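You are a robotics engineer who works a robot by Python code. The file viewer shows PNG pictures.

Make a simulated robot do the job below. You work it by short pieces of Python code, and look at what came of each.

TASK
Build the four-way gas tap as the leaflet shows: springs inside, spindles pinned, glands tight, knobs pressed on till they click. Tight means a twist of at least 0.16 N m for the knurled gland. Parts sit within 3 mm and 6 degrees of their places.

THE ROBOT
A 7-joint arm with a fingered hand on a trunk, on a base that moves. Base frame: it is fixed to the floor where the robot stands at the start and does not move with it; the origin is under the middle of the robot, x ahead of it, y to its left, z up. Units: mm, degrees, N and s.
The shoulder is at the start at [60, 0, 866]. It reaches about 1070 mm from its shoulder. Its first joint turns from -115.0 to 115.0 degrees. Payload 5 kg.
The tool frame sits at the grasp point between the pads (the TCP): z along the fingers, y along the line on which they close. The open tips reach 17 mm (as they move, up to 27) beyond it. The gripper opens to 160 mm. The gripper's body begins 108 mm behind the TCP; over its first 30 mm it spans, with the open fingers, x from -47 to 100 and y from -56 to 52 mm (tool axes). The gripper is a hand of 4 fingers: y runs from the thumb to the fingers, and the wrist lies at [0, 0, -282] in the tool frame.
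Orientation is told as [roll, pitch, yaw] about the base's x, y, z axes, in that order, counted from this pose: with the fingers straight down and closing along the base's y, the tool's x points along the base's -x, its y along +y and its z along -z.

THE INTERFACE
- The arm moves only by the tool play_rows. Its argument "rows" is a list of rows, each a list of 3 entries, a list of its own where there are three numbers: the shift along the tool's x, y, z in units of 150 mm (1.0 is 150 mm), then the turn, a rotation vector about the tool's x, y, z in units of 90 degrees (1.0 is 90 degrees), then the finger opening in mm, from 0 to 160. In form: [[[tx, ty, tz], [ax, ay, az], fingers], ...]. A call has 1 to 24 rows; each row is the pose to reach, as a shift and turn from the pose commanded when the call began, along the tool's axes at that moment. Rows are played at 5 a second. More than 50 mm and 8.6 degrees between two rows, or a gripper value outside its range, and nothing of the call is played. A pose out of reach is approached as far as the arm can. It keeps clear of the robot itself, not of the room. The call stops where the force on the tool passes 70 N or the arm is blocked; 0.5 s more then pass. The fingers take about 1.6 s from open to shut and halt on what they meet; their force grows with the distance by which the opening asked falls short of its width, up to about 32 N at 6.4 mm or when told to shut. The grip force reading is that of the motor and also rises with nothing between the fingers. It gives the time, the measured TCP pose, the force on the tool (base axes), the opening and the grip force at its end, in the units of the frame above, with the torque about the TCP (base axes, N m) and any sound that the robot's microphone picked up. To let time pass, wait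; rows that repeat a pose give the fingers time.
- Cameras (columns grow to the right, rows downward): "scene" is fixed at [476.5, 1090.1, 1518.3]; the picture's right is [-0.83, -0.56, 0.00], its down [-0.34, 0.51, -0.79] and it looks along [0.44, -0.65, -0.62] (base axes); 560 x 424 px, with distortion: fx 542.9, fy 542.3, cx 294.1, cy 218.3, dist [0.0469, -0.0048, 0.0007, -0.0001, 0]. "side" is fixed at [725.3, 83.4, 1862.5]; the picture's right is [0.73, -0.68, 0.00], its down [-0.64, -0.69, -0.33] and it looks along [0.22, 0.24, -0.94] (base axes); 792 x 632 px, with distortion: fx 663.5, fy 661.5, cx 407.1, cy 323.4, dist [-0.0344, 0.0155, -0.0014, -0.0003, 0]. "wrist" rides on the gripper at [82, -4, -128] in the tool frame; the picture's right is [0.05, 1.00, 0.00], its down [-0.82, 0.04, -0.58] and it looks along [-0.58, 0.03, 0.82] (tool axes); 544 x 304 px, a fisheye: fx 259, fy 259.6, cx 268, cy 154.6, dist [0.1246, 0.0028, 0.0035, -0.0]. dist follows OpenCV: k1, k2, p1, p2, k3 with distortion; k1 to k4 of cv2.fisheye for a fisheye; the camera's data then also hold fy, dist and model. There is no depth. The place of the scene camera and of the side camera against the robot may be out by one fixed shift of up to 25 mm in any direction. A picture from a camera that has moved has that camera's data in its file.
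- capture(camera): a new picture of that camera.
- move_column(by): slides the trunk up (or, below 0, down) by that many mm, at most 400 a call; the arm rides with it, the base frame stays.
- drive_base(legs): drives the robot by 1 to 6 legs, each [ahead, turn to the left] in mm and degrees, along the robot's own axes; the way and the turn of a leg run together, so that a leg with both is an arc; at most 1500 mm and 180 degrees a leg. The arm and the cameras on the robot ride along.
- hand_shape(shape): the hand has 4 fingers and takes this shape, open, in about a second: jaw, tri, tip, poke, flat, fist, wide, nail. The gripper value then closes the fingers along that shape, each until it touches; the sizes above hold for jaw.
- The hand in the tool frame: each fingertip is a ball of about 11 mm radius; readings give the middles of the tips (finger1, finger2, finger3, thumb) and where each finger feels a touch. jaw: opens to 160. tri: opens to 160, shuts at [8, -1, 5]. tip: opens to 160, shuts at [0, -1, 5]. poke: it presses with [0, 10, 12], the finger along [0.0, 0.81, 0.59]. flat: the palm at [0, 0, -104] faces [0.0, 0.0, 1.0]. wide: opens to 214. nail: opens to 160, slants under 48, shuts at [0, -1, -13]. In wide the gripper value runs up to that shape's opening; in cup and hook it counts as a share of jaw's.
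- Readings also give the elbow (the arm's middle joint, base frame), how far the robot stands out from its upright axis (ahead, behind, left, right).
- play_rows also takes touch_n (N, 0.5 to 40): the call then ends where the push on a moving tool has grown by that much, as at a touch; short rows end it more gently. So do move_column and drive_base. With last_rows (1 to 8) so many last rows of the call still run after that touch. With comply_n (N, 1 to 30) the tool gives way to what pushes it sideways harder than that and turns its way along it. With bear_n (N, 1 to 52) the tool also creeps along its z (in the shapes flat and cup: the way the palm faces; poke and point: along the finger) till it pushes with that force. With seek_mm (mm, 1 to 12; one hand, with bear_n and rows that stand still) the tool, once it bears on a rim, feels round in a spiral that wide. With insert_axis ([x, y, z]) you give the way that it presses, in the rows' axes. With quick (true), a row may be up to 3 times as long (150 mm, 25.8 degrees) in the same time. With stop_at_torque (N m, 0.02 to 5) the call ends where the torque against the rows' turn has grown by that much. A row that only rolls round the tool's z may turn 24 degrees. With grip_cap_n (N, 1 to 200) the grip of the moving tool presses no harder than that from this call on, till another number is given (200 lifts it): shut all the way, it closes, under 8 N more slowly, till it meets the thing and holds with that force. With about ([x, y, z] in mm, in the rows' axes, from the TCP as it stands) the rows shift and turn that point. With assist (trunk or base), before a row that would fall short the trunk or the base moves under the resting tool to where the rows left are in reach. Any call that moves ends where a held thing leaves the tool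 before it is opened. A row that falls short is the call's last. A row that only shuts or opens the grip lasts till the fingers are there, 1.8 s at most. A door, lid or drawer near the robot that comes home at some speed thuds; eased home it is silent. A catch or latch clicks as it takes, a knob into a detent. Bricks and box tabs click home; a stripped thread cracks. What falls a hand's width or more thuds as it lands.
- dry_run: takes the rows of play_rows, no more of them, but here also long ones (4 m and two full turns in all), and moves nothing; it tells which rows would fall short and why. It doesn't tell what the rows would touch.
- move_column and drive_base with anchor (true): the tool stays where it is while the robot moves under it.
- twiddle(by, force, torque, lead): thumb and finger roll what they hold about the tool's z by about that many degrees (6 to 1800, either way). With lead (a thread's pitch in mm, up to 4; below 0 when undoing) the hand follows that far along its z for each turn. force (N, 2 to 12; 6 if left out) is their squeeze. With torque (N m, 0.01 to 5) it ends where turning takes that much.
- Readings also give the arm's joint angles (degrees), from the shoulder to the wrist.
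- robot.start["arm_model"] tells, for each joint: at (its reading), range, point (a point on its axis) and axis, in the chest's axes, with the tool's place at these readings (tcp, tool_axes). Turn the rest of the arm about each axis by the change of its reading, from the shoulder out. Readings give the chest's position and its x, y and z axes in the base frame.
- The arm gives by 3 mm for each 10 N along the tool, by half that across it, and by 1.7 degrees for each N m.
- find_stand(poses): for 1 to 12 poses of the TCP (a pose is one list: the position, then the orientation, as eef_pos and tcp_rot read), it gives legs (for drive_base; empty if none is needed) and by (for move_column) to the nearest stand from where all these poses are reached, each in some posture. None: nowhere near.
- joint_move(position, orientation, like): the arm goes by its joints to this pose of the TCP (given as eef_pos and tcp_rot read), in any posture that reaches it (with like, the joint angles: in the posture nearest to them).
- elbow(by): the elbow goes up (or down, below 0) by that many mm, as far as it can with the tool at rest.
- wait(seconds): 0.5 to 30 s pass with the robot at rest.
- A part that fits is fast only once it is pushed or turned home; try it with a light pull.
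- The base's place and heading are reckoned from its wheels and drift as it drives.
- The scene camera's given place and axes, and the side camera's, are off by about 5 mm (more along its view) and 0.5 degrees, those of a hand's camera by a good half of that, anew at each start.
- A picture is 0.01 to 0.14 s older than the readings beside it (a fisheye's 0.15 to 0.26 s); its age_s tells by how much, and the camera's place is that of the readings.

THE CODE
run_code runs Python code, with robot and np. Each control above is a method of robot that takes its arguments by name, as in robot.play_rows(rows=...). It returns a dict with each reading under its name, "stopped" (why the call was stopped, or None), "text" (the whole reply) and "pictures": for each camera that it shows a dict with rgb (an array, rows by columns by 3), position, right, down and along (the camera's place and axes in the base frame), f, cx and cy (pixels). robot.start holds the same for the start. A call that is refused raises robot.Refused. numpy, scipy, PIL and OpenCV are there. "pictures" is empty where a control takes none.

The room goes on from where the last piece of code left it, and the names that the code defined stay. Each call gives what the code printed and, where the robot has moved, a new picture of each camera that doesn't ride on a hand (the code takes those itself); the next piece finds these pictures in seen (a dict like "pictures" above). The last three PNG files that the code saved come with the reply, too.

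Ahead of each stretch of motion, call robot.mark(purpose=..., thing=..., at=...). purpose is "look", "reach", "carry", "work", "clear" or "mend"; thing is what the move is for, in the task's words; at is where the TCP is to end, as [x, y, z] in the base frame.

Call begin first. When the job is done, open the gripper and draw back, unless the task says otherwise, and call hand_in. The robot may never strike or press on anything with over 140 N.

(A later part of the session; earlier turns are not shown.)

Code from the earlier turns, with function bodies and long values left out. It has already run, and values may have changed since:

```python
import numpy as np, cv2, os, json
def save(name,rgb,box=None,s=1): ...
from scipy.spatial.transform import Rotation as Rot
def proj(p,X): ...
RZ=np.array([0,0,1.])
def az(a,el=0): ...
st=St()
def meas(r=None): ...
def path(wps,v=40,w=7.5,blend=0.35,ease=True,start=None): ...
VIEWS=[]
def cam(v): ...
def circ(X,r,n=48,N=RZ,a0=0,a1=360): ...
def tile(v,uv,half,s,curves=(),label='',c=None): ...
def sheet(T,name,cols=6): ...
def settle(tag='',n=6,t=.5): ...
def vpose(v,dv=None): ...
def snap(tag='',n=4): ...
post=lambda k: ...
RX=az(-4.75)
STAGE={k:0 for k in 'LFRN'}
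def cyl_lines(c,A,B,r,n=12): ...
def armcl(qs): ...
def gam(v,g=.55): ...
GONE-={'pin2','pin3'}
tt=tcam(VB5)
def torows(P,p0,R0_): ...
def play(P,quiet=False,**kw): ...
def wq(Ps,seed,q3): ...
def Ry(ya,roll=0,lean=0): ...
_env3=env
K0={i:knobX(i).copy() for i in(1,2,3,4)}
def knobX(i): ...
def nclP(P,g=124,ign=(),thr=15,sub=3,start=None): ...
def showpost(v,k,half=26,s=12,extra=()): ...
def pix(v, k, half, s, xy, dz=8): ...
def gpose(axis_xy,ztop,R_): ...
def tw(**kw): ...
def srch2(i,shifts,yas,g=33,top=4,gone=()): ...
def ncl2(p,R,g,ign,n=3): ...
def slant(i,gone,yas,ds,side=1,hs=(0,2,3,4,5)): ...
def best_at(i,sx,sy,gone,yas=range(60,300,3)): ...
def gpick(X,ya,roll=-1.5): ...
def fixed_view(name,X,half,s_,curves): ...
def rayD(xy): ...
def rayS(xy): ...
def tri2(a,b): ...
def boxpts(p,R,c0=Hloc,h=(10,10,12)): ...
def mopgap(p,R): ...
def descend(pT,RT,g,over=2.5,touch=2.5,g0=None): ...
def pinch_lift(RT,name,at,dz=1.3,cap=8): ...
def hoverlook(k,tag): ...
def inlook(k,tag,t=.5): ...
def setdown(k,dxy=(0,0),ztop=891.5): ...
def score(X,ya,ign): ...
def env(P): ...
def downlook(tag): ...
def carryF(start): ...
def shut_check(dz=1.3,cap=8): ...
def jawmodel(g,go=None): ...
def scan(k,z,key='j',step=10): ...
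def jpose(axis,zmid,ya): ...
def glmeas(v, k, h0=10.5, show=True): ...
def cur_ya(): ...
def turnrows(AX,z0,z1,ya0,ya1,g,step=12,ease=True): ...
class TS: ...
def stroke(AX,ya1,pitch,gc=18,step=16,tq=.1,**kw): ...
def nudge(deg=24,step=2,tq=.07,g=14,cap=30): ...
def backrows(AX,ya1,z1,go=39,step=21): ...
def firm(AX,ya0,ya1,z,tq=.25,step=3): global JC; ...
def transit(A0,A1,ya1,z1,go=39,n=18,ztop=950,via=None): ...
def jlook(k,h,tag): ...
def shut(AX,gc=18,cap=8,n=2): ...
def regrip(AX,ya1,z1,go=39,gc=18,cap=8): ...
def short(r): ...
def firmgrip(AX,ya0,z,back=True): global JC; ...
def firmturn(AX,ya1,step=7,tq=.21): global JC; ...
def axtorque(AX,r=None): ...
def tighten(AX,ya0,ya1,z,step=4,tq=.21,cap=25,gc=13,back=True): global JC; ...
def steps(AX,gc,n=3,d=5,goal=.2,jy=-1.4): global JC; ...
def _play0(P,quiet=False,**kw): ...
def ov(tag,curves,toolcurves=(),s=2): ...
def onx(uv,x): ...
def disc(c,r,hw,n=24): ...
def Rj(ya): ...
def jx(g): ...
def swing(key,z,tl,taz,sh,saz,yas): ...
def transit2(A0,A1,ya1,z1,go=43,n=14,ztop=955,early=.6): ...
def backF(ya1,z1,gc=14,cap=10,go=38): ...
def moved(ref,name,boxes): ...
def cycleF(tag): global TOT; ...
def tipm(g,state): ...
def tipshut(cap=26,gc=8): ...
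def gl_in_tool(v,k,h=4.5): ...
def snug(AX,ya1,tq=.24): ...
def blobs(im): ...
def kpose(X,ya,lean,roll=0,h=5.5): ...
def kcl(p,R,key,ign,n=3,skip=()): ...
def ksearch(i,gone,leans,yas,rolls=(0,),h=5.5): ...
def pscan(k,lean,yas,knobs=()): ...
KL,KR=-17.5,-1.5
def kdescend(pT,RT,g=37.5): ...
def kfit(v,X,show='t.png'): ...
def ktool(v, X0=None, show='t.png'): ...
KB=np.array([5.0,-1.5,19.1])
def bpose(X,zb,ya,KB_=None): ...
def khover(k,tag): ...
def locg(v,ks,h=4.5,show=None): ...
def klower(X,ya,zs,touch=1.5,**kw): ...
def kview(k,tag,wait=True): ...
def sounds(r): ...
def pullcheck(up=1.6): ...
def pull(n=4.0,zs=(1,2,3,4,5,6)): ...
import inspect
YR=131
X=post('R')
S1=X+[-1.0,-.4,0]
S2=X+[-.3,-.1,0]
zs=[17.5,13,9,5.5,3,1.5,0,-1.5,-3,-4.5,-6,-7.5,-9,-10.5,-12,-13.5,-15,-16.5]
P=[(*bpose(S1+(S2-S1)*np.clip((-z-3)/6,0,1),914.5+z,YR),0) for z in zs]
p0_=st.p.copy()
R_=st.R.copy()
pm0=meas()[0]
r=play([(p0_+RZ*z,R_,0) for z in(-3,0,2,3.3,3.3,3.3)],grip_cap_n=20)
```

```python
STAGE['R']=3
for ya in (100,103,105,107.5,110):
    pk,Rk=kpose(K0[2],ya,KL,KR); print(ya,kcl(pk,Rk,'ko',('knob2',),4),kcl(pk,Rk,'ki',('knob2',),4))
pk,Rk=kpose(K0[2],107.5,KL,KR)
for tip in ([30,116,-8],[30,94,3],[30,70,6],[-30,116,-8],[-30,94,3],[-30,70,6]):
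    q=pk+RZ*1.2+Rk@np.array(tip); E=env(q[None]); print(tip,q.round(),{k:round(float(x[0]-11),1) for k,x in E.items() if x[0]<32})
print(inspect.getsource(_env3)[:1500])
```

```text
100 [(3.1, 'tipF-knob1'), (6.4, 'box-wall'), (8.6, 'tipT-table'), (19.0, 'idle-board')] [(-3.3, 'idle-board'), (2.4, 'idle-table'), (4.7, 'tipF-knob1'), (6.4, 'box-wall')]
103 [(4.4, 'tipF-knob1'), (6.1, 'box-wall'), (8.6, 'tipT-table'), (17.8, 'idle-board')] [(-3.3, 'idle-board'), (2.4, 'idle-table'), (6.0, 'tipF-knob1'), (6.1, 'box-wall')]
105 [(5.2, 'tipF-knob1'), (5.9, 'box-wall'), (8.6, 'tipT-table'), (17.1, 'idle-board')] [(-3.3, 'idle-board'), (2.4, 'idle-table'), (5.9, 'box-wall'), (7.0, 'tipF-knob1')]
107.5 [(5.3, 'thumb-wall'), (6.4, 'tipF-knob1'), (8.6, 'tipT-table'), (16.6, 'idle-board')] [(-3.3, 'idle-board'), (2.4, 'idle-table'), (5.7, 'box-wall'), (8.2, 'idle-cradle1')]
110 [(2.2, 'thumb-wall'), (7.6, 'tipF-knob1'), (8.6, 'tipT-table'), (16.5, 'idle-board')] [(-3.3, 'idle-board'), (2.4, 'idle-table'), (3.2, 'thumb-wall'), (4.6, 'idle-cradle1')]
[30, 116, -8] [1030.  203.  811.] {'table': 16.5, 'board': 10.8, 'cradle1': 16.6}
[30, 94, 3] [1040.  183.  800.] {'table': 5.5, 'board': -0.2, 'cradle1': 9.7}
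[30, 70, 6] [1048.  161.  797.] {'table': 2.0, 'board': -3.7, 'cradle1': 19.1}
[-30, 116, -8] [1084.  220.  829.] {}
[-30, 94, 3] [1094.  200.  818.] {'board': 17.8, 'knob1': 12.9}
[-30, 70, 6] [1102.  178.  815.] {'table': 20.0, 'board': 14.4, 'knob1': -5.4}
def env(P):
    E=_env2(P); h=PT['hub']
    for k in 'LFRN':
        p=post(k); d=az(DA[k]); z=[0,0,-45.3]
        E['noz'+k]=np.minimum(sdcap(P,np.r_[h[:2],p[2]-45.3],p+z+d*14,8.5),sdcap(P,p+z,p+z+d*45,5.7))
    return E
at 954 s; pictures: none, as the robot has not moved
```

```python
pk,Rk=kpose(K0[2],107,KL,KR); ph=pk+RZ*30
pr=p0_-RZ*1.0; Rr=st.R.copy()
Pp=path([(pr+RZ*40,Rr,39),(np.r_[ph[0]-14,ph[1]+75,950],Ry(115,KR,KL),37.5),(ph+RZ*45,Rk,37.5),(ph,Rk,37.5)],v=38,w=7,start=(pr,Rr,39))
print(len(Pp)); nclP(Pp,'to',thr=20,start=(pr,Rr,39)); nclP(Pp[:5],'ki',thr=20,start=(pr,Rr,39))
t_=robot.dry_run(rows=torows(Pp,st.p,st.R))['text']; print(t_); assert 'every row' in t_
robot.mark(purpose='clear',thing='knob on spindle R',at=(pr+RZ*40).round(1).tolist())
r=play([(pr,Rr,0),(pr,Rr,39)],grip_cap_n=200)
v=snap('k3 released',6); save('t0.png',v['rgb'],s=2); print(r['fingertips'])
```

```text
10
ncl: [('tipT-postR', (1.0, 0)), ('tipF-postR', (8.3, 1)), ('box-wall', (8.7, 8)), ('thumb-wall', (8.9, 8)), ('idle-postR', (17.0, 6)), ('tipT-knob2', (17.5, 9))]
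ncl: [('tipT-postR', (-3.0, 0)), ('tipF-postR', (6.9, 1)), ('idle-postR', (18.7, 4))]
every row is in reach
fingertips at the last pose, as now bent (base frame): [[1042.0, 184.0, 827.0], [1090.0, 125.0, 833.0], [1096.0, 201.0, 845.0], [1105.0, 76.0, 834.0]]
   955.3 err [-0.3  1.8  0.4] F [0.4, 0.0, -0.1] M [-0.03, -0.03, 0.01] grip 0.1 38.6 touch None   ["joints allow a turn about the tool's z of: [170.0, -180.0]"]
[[30.1, 112.5, -4.7], [0.1, 28.6, 6.0], [-29.7, 109.0, -3.6], [0.1, -32.2, 3.2]]
at 955 s; pictures: scene, side, t0.png
```

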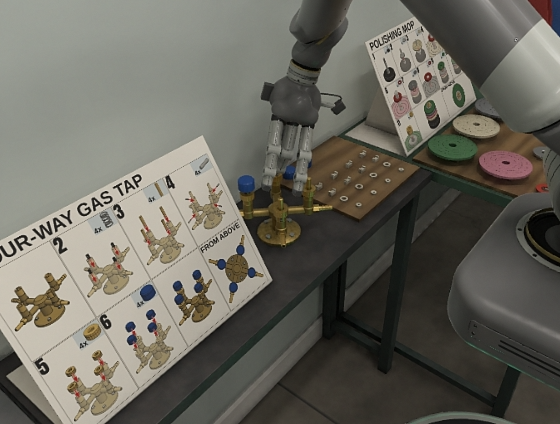

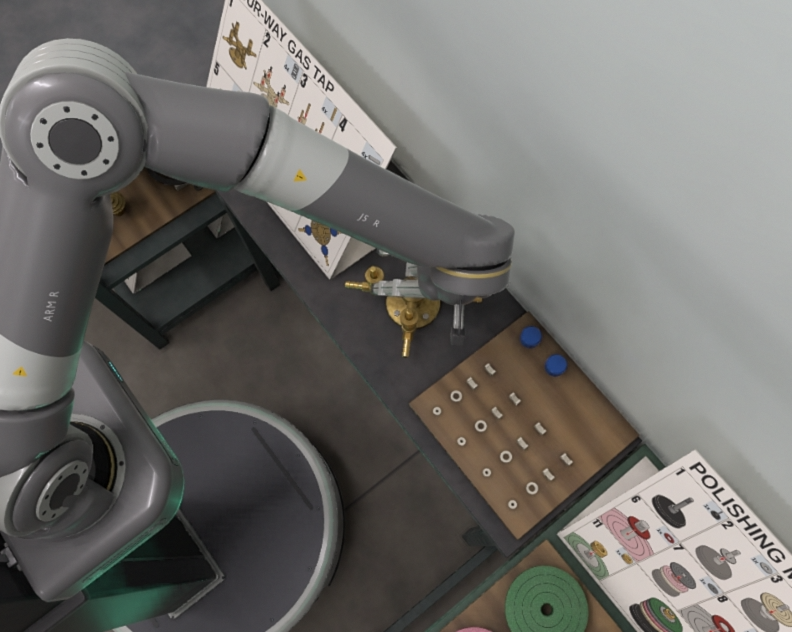

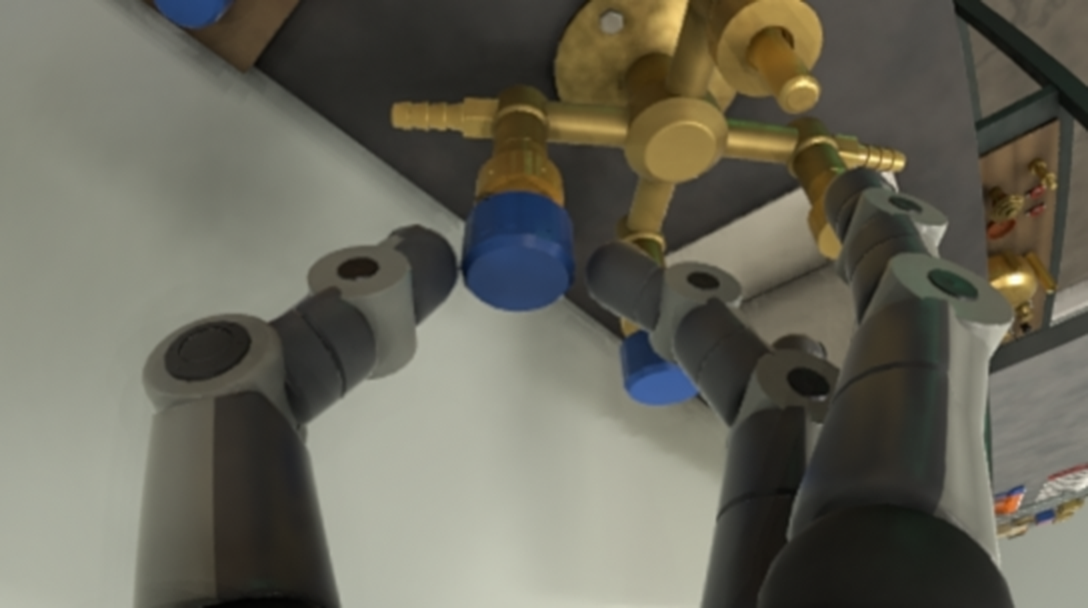

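```python
Pp=path([(pr+RZ*50,Rr,39),(np.r_[ph[0]-14,ph[1]+75,955],Ry(115,KR,KL),37.5),(ph+RZ*45,Rk,37.5),(ph,Rk,37.5)],v=36,w=7,start=(pr,Rr,39))
nclP(Pp[1:],'to',thr=20,start=Pp[0])
robot.mark(purpose='reach',thing='second knob on the board',at=pk.round(1).tolist())
r=play(Pp)
v=settle('k2 hover',8); save('w.png',v['rgb'],s=2)
p_,R_=vpose(v); print('true-cmd',np.round(p_-st.p,2),np.round(np.degrees(Rot.from_matrix(R_@st.R.T).as_rotvec()),2))
Xk=kfit(v,K0[2])
```

```text
ncl: [('box-wall', (8.7, 8)), ('thumb-wall', (9.7, 7)), ('tipF-postR', (11.1, 0)), ('tipT-knob2', (17.5, 9)), ('idle-postR', (19.4, 6))]
   958.0 err [2.1 1.2 0.8] F [0.1, 0.7, 0.2] M [0.0, 0.01, -0.01] grip 0.1 38.2 touch None   ["joints allow a turn about the tool's z of: [150.0, -190.0]"]
true-cmd [1.39 1.29 1.52] [-0.16  0.12  0.11]
knob [ 0.17  0.25 16.38  0.22 17.82] 74 pinch point in tool [10.79 -2.53 34.63]
at 958 s; pictures: scene, side, w.png, t.png
```

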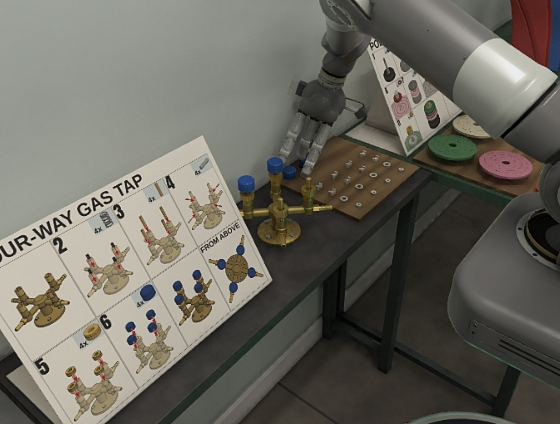

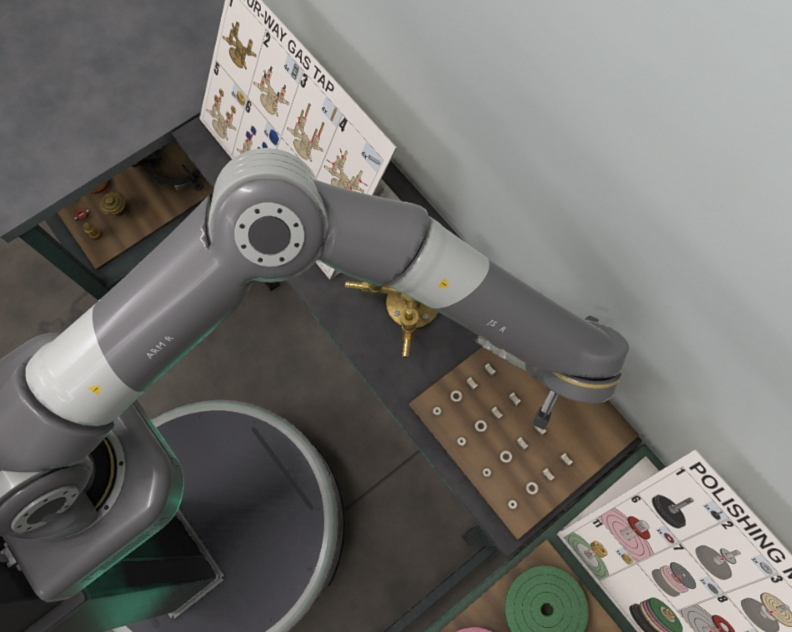

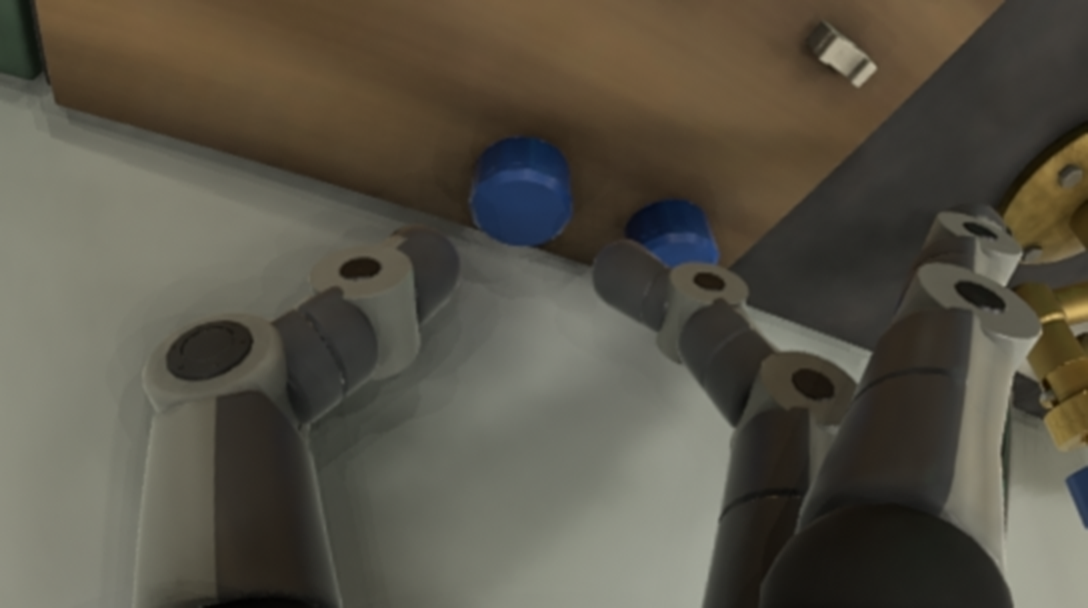

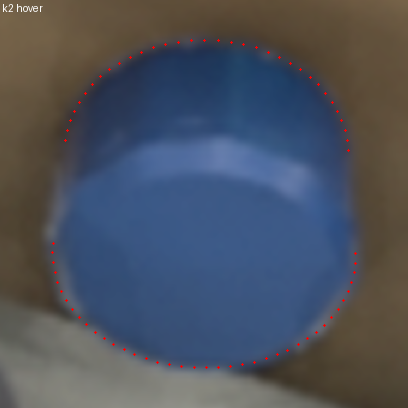

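```python
print(st.r['fingertips'])
st.p=st.p+[1.4,1.1,1.2]
K0[2]=Xk
pk,Rk=kpose(Xk,107,KL,KR)
r=kdescend(pk,Rk)
print(np.round(meas()[0]-pk,1),r['fingertips'])
v=snap('k2 down',6); save('w.png',v['rgb'],s=2)
p_,R_=vpose(v); print('pinch pt in tool',np.round(R_.T@(Xk-RZ*5.5-p_),2))
for k,yas in (('L',range(110,150,4)),):
    for ya in yas:
        p,R=bpose(post(k),884+15,ya)
        print(k,ya,[ (key,kcl(p,R,key,('post'+k,'knob2'),2)) for key in('ko','ki')])
```

```text
[[31.3, 123.6, -13.1], [0.2, 30.0, 5.9], [-30.0, 123.8, -14.8], [0.1, -32.2, 3.2]]
[resync] [0.23 0.55 3.2 ]
   960.6 err [0. 0. 0.] F [-0.6, -0.3, 0.2] M [0.0, -0.03, -0.03] grip 0.0 38.9 touch None stopped in row 7: the force on the tool changed by as much as was asked; the commanded pose now lies on the row's line, as far along as the tool got  ["joints allow a turn about the tool's z of: [150.0, -190.0]"]
[0.2 0.6 3.2] [[31.3, 123.6, -13.1], [0.2, 30.0, 5.9], [-30.0, 123.8, -14.8], [0.1, -32.2, 3.2]]
pinch pt in tool [ 0.68 -0.72  8.69]
L 110 [('ko', [(29.9, 'thumb-postN'), (49.9, 'tipT-postF')]), ('ki', [(31.0, 'thumb-postN'), (35.3, 'idle-leaflet')])]
L 114 [('ko', [(31.5, 'thumb-postN'), (47.8, 'tipT-postF')]), ('ki', [(32.5, 'thumb-postN'), (41.2, 'idle-leaflet')])]
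L 118 [('ko', [(33.4, 'thumb-postN'), (45.7, 'tipT-postF')]), ('ki', [(34.2, 'thumb-postN'), (46.7, 'tipT-postF')])]
L 122 [('ko', [(35.6, 'thumb-postN'), (43.7, 'tipT-postF')]), ('ki', [(36.3, 'thumb-postN'), (44.4, 'thumb-postF')])]
L 126 [('ko', [(38.0, 'thumb-postN'), (40.9, 'thumb-postF')]), ('ki', [(38.6, 'thumb-postN'), (41.6, 'thumb-postF')])]
L 130 [('ko', [(38.0, 'thumb-postF'), (40.7, 'thumb-postN')]), ('ki', [(38.7, 'thumb-postF'), (41.1, 'thumb-postN')])]
L 134 [('ko', [(34.8, 'thumb-postF'), (42.8, 'thumb-postR')]), ('ki', [(35.8, 'thumb-postF'), (43.6, 'thumb-postR')])]
L 138 [('ko', [(31.8, 'thumb-postF'), (42.0, 'thumb-postR')]), ('ki', [(33.1, 'thumb-postF'), (42.7, 'thumb-postR')])]
L 142 [('ko', [(29.1, 'thumb-postF'), (41.6, 'thumb-postR')]), ('ki', [(30.6, 'thumb-postF'), (42.2, 'thumb-postR')])]
L 146 [('ko', [(26.6, 'thumb-postF'), (41.0, 'thumb-postR')]), ('ki', [(28.4, 'thumb-postF'), (42.2, 'thumb-postR')])]
at 961 s; pictures: scene, side, w.png
```

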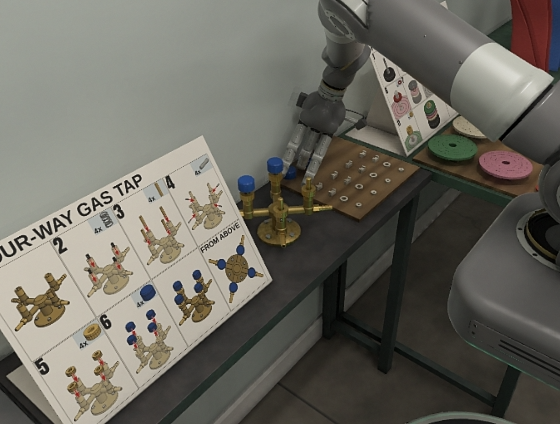

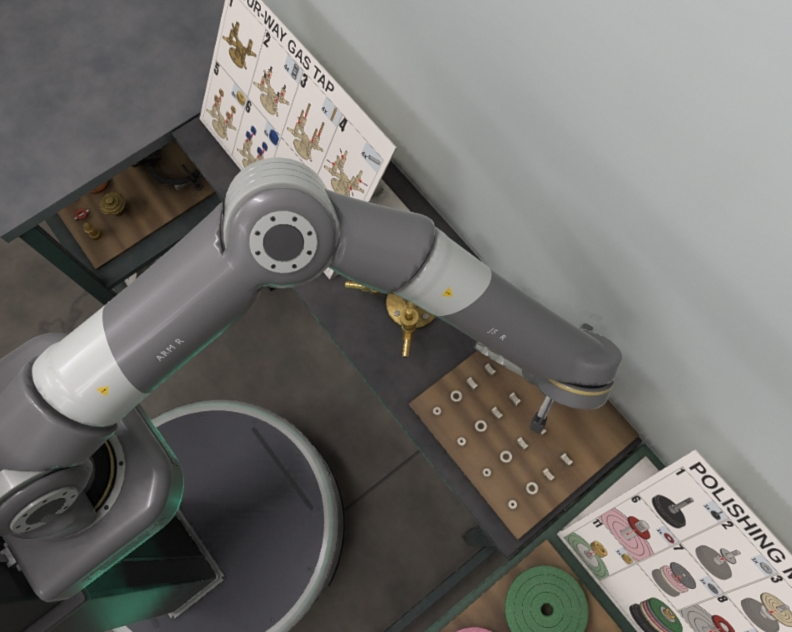

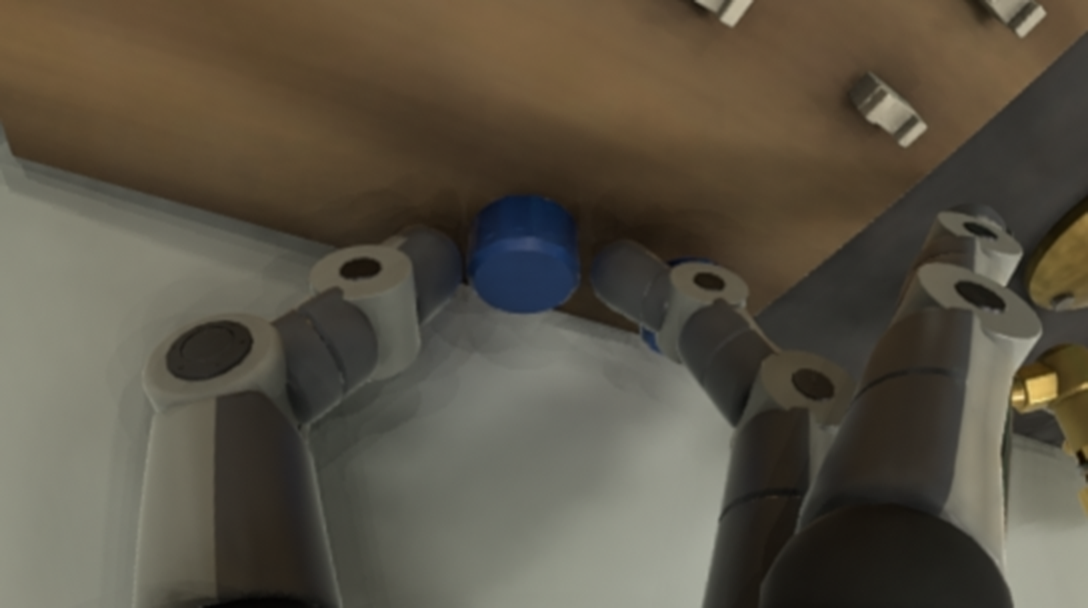

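```python
p0_=st.p.copy(); R_=st.R.copy()
YL=122
pH,RG=bpose(post('L'),914.5+22,YL)
pl=p0_+RZ*9-RX*1
GONE.add('knob2')
Pc=path([(pl+[-14,4,70],R_,0),(np.array([1045,175,968]),Ry(112,KR,KL),0),(pH+[12,-35,18],RG,0),(pH,RG,0)],v=32,w=7,blend=.35,start=(pl,R_,0))
nclP(Pc,g='ki',thr=22,start=(pl,R_,0)); nclP(Pc,g='ko',thr=22,start=(pl,R_,0)); print(len(Pc))
print(min(min(float(x[0]) for k,x in env((p+R@KB)[None]).items() if k.startswith('post'))-16.5 for p,R,g in Pc[:-3]))
t_=robot.dry_run(rows=torows(Pc,st.p,st.R))['text']; print(t_); assert 'every row' in t_
qq=wq(Pc,st.r['joint angles'],st.r['joint angles'][2]); print(qq[[0,-1]].round(),armcl(qq))
```

```text
ncl: [('box-wall', (10.1, 0)), ('idle-board', (13.7, 0)), ('idle-cradle1', (13.8, 0)), ('tipF-knob1', (13.9, 0)), ('idle-table', (19.4, 0))]
ncl: [('box-wall', (10.1, 0)), ('tipF-knob1', (11.6, 0)), ('idle-nozR', (19.8, 0)), ('idle-postR', (19.8, 3)), ('tipT-board', (20.3, 0))]
15
20.6595044769173
every row is in reach
fingertips at the last pose, as now bent (base frame): [[869.0, 478.0, 962.0], [948.0, 418.0, 951.0], [917.0, 508.0, 982.0], [981.0, 365.0, 951.0]]
[[  -2.   61.  -46.   85.  -92.  -65.   16.]
 [ -36.   21.  -46.  125. -119.  -44.   19.]] {}
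at 961 s; pictures: scene, side
```

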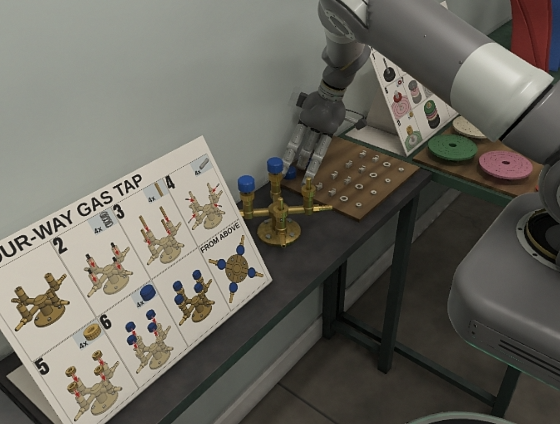

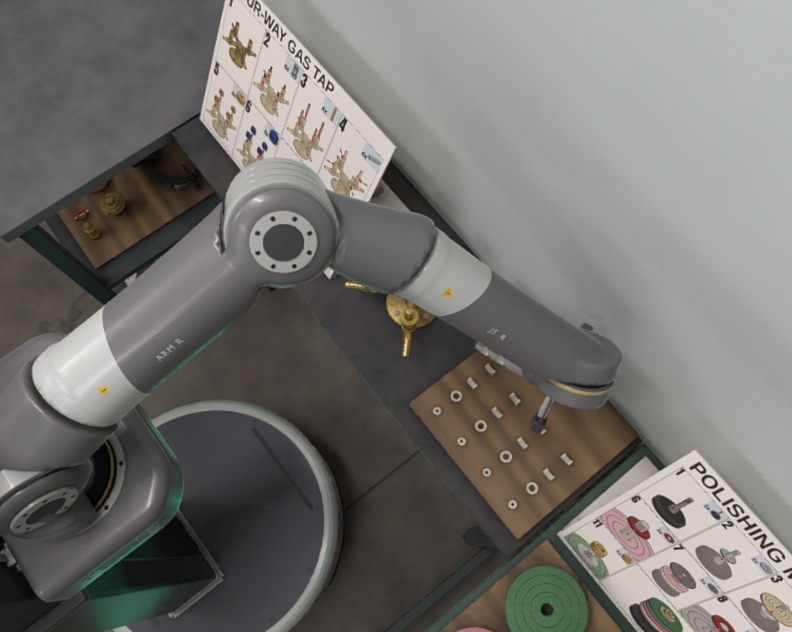

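```python
r=play([(p0_-RZ*1.6,R_,37.5),(p0_-RZ*1.6,R_,0),(p0_-RZ*1.6,R_,0)],grip_cap_n=9); print(r['fingertips'])
assert 27<r['grip_width']<34
robot.mark(purpose='carry',thing='second knob',at=[965,392,925])
r=play([(p0_+RZ*3,R_,0),(pl,R_,0)]+Pc)
v=khover('L','kL hover')
```

```text
962.2 err [-0.4 -2.2 -0.1] F [0.3, -2.0, 1.5] M [-0.12, -0.05, -0.01] grip 9.0 32.5 touch [None, [-1.3, 14.3, 6.3], None, [2.3, -22.2, 9.2]]   ["joints allow a turn about the tool's z of: [150.0, -190.0]"]
[[29.7, 108.1, -1.1], [0.1, 22.6, 5.5], [-30.1, 108.9, -3.4], [-0.1, -29.5, 4.4]]
   966.0 err [-1.4 -1.  -1.2] F [-0.5, -0.3, -0.7] M [-0.04, -0.01, -0.01] grip 3.9 30.6 touch [None, [-1.4, 15.7, 6.4], None, [-0.6, -17.8, 4.6]]   ["joints allow a turn about the tool's z of: [160.0, -200.0]"]
knob top in tool [-1.6  -0.94  1.25] tilt [-3.9 -0.8] px [260.81 141.96] [261.51 119.79] 55
true-cmd [-1.7  -1.25 -0.55] [ 0.06 -0.16 -0.15] bottom-post [ 0.06  0.25 51.78] axis [-0.05 -0.05  1.  ] 3.8
at 966 s; pictures: scene, side, t0.png, w.png, t.png
```

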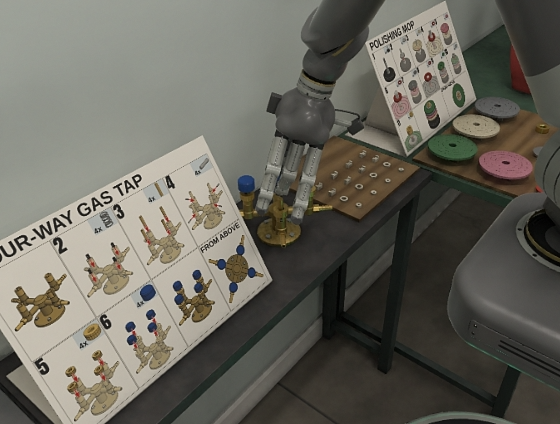

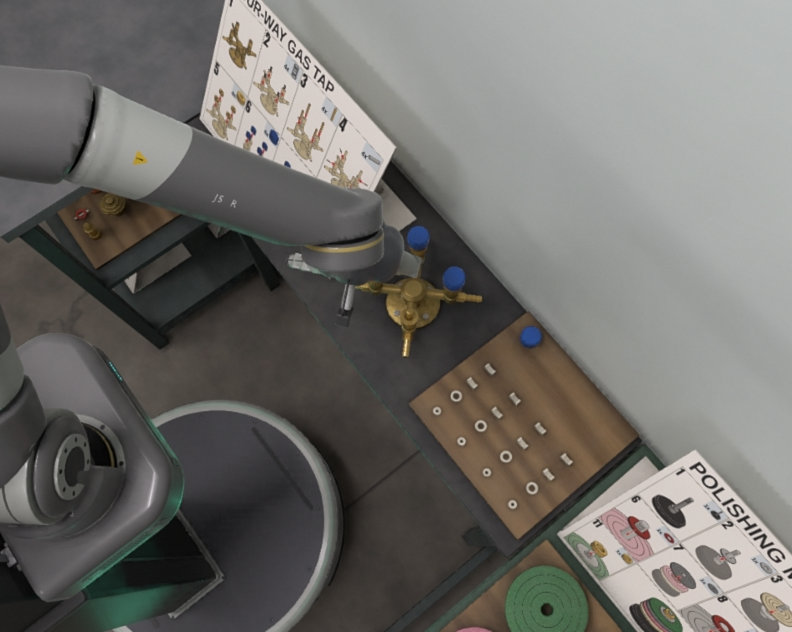

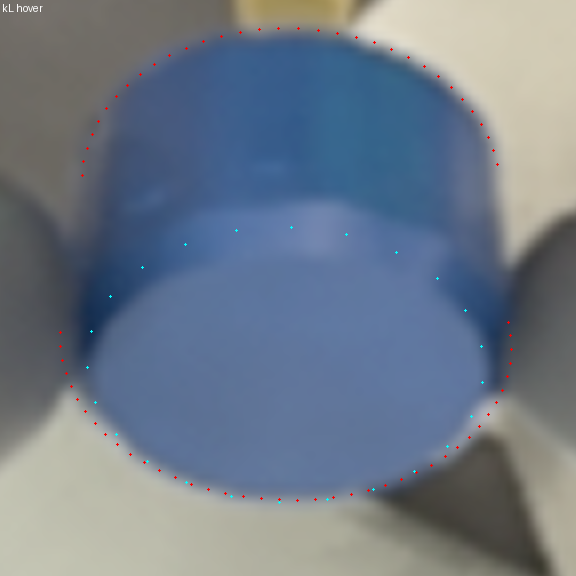

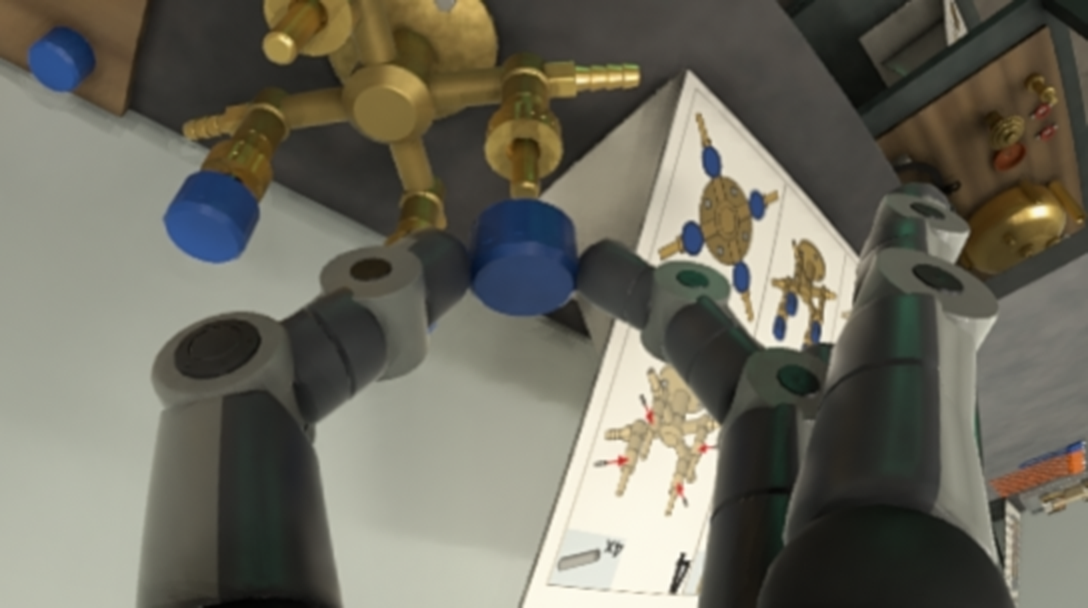

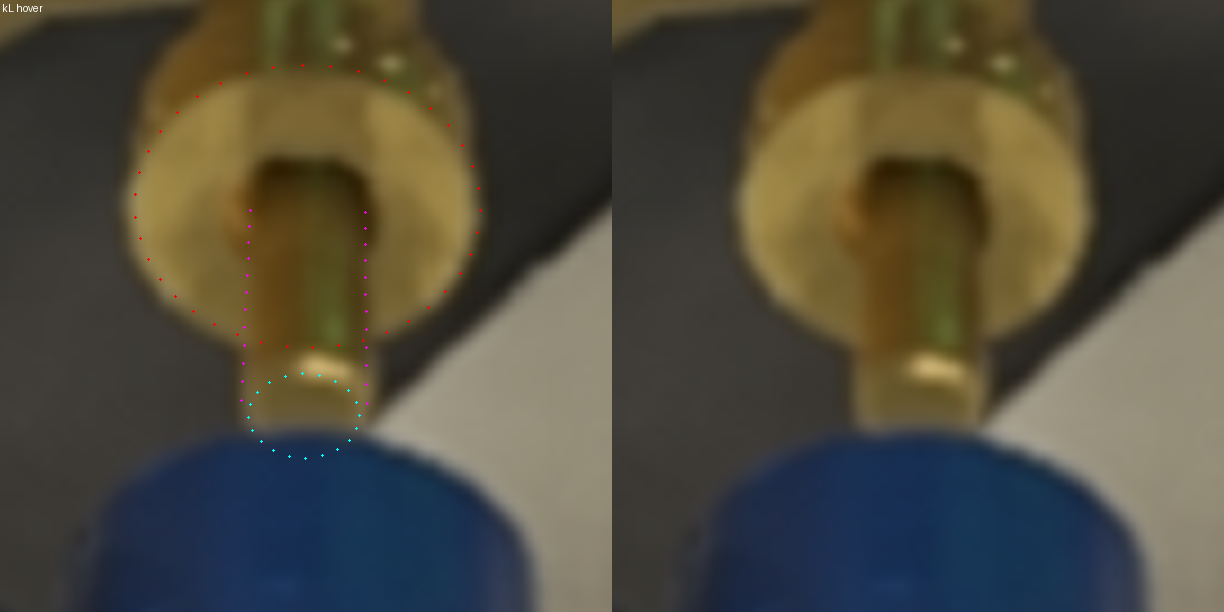

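```python
p_,R_=locg(v,'L',show='t0.png'); print('true-cmd',p_-st.p,np.degrees(Rot.from_matrix(R_@st.R.T).as_rotvec()))
print('knob bottom - post',np.round(p_+R_@KB-post('L'),2))
c=cam(v); X=post('L'); u=proj(c,X+[0,0,17])[0]
cur=[circ(X+[0,0,4.5],14.42,40),circ(X+[0,0,30.5],4.2,20),cyl_lines(c,X+[0,0,29],X+[0,0,4.5],4.8)]
v0=[x for x in VIEWS if x['tag']=='kR hover'][-1]; v1=[x for x in VIEWS if x['tag']=='k2 down'][-1]
a0=R_.T@RZ; ring=np.array([KB+ (R_.T@az(t))*16.5 for t in range(0,360,10)]); top=np.array([KB+a0*19.3+(R_.T@az(t))*14.4 for t in range(0,360,10)])
uc=proj(tt,KB)[0]+[0,12]
sheet([tile(v,u,34,8,cur,'L')]+[tile(gam(x,.7),uc,34,8,[ring,top],x['tag'],c=tt) for x in(v,v0,v1)],'t.png',2)
```

```text
dv [-0.6   0.15 -0.3   0.    0.01  0.  ] res [ 0.02 -0.02] [(np.float64(14.53), 46)]
true-cmd [-2.3  -1.1  -0.85] [ 0.06 -0.15 -0.15]
knob bottom - post [-2.25 -1.08 51.71]
at 966 s; pictures: t0.png, t.png
```

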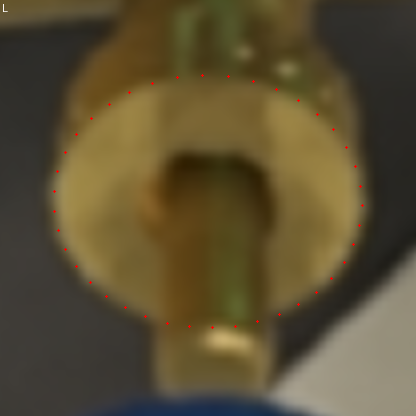

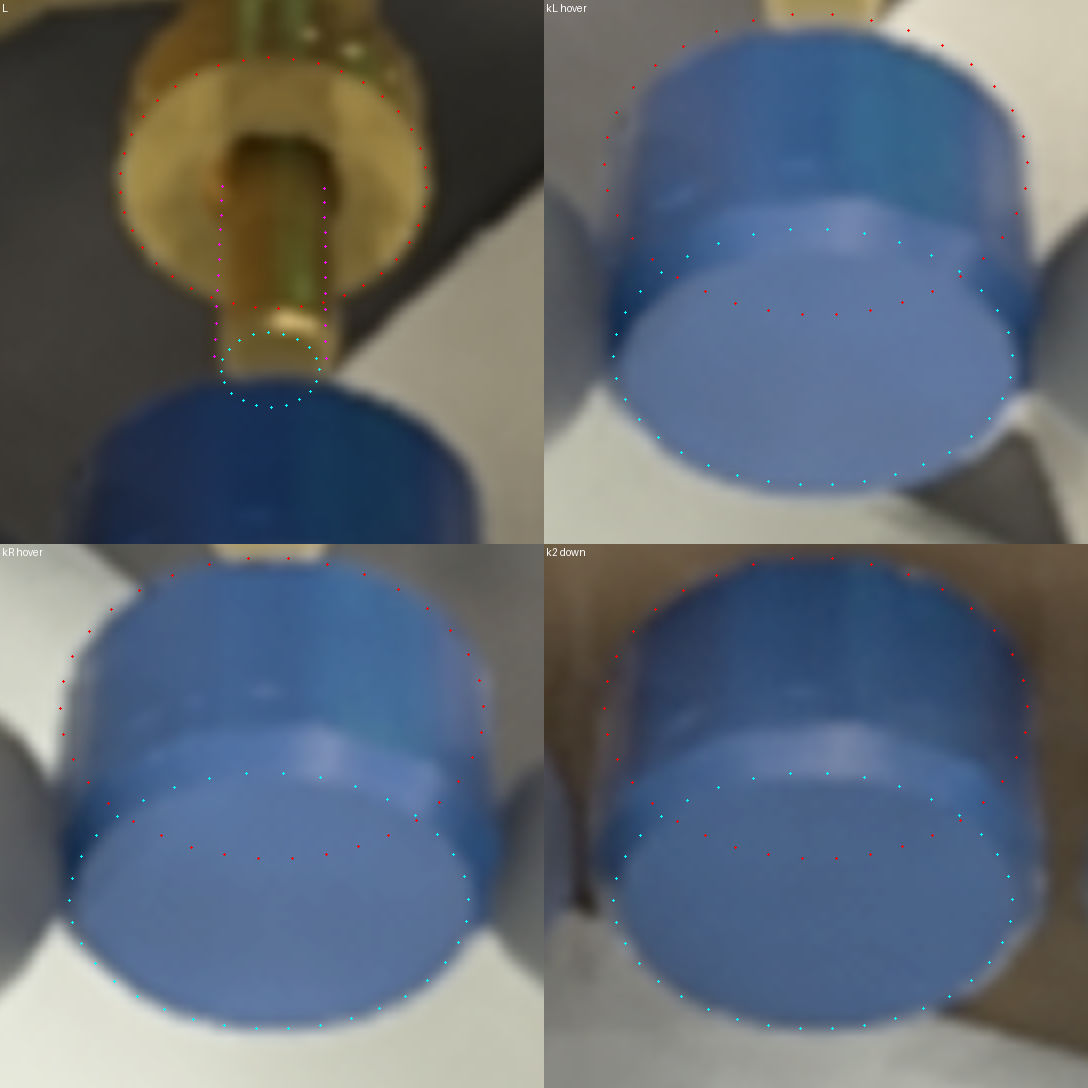

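```python
st.p=st.p+[-2.1,-1.0,-.8]
X=post('L'); S1=X+[-.9,-.2,0]; S2=X+[-.4,-.1,0]
zs=[17.5,13,9,5.5,3,1,-1,-3,-5,-7,-9,-10.5,-12,-13.5,-15,-16.5,-18]
P=[(*bpose(S1+(S2-S1)*np.clip((-z-3)/6,0,1),914.5+z,YL),0) for z in zs]
r=play(P,touch_n=2.0,grip_cap_n=18)
v=kview('L','kL touch')
```

```text
[resync] [ 0.56 -2.12  6.15]
   970.1 err [0. 0. 0.] F [-4.6, -1.4, 0.1] M [-0.03, 0.0, 0.02] grip 10.2 29.9 touch [None, [-1.2, 16.3, 7.5], None, [-1.5, -18.3, 5.5]] stopped in row 16: the force on the tool changed by as much as was asked; the commanded pose now lies on the row's line, as far along as the tool got  ["joints allow a turn about the tool's z of: [160.0, -210.0]", 'heard: snap']
bottom-post [-1.59 -1.91 17.91] F [-3.74, -1.61, -0.34] 18.5 [None, [-0.9, 15.6, 6.1], None, [-1.3, -17.9, 4.6]]
at 971 s; pictures: scene, side, t.png
```

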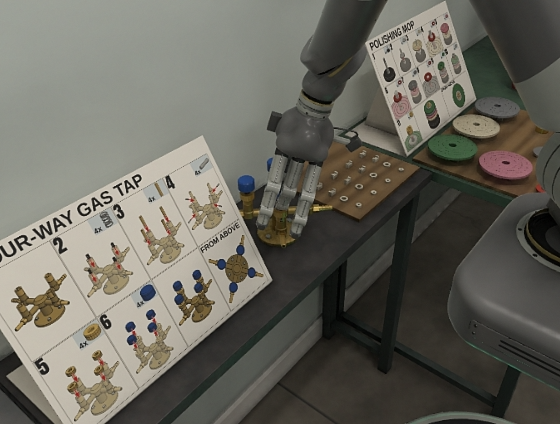

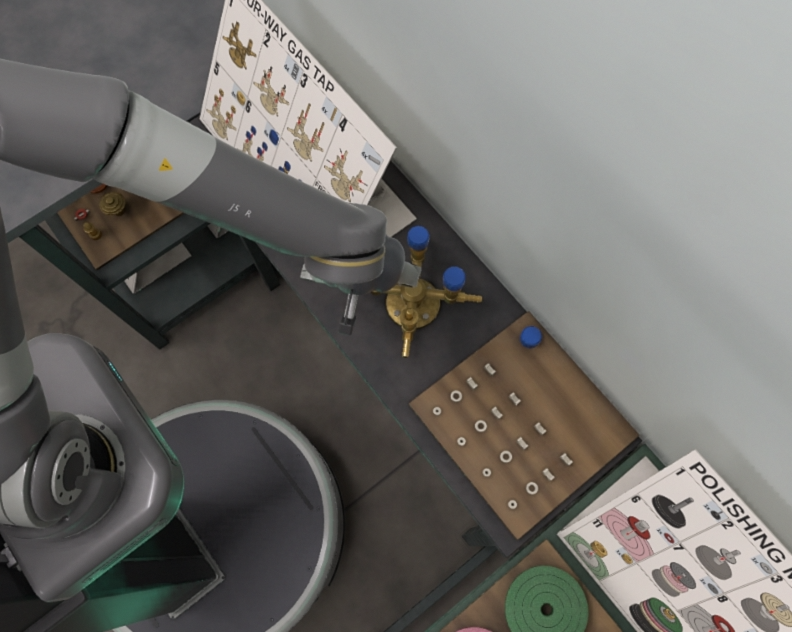

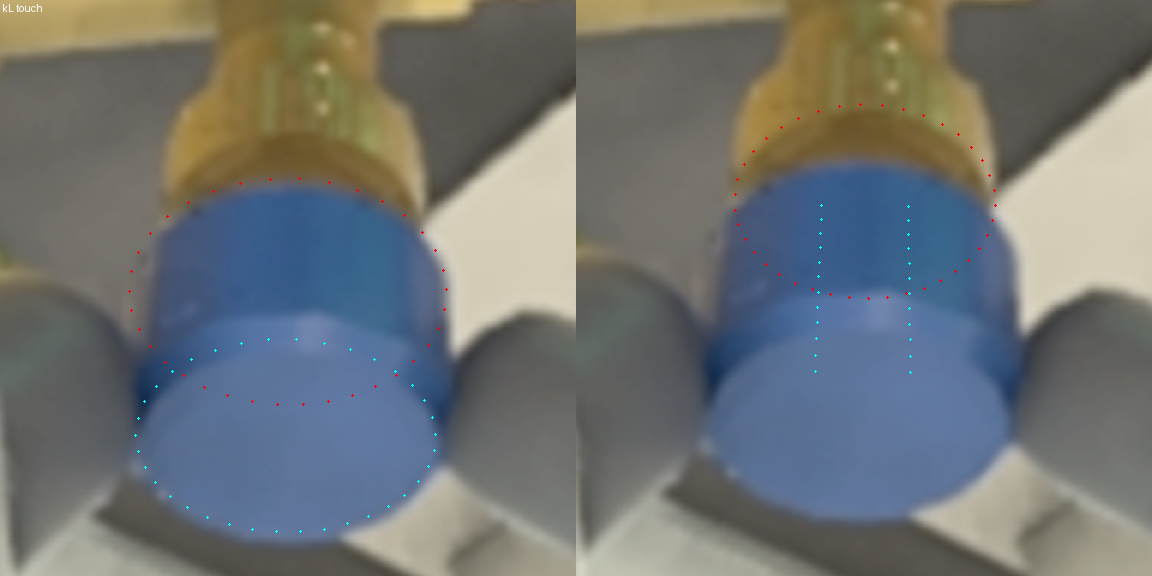

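```python
p0_=st.p+[-1.2,-.5,0]; R_=st.R.copy(); pm0=meas()[0]
robot.mark(purpose='work',thing='second knob',at=(p0_+RZ*2.5).round(1).tolist())
r=play([(p0_+RZ*z,R_,0) for z in(1.3,2.6,2.6,2.6)],grip_cap_n=20); print(sounds(r),r.get('mean force'),np.round(meas()[0]-pm0,1))
v=kview('L','kL pull',wait=False)
STAGE['L']=3
for ya in (98,101,103,105,107,109):
    pk,Rk=kpose(K0[1],ya,KL,KR); print(ya,kcl(pk,Rk,'ko',('knob1',),4),kcl(pk,Rk,'ki',('knob1',),4))
```

```text
971.7 err [-0.2  0.6 -3.2] F [-2.5, -2.2, -6.9] M [0.0, 0.0, 0.02] grip 19.8 29.2 touch [None, [-0.9, 16.2, 6.1], None, [-1.5, -18.5, 5.0]]   ["joints allow a turn about the tool's z of: [160.0, -210.0]"]
[] [-1.85, -1.86, -7.07] [-1.1  0.3 -0.3]
bottom-post [-1.16 -2.02 18.23] F [-1.85, -1.86, -7.07] 19.8 [None, [-0.9, 16.2, 6.1], None, [-1.5, -18.5, 5.0]]
98 [(-2.0, 'idle-nozR'), (-0.1, 'idle-postR'), (6.5, 'box-wall'), (8.6, 'tipT-table')] [(2.4, 'idle-table'), (4.7, 'idle-nozR'), (6.5, 'box-wall'), (15.4, 'idle-postR')]
101 [(2.3, 'idle-postR'), (2.7, 'idle-nozR'), (6.1, 'box-wall'), (8.6, 'tipT-table')] [(2.4, 'idle-table'), (6.1, 'box-wall'), (9.1, 'idle-nozR'), (17.4, 'idle-postR')]
103 [(4.8, 'idle-postR'), (6.0, 'box-wall'), (6.3, 'idle-nozR'), (8.6, 'tipT-table')] [(2.4, 'idle-table'), (5.7, 'idle-nozR'), (6.0, 'box-wall'), (19.2, 'idle-postR')]
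105 [(4.6, 'idle-nozR'), (5.8, 'box-wall'), (7.6, 'idle-postR'), (8.6, 'tipT-table')] [(2.4, 'idle-nozR'), (2.4, 'idle-table'), (5.8, 'box-wall'), (19.2, 'thumb-board')]
107 [(1.7, 'idle-nozR'), (5.6, 'box-wall'), (8.6, 'tipT-table'), (10.7, 'idle-postR')] [(-0.9, 'idle-nozR'), (2.4, 'idle-table'), (5.6, 'box-wall'), (19.2, 'thumb-board')]
109 [(-1.1, 'idle-nozR'), (3.3, 'thumb-wall'), (8.6, 'tipT-table'), (14.3, 'idle-postR')] [(-4.2, 'idle-nozR'), (2.4, 'idle-table'), (4.2, 'thumb-wall'), (19.2, 'thumb-board')]
at 972 s; pictures: scene, side, t.png
```

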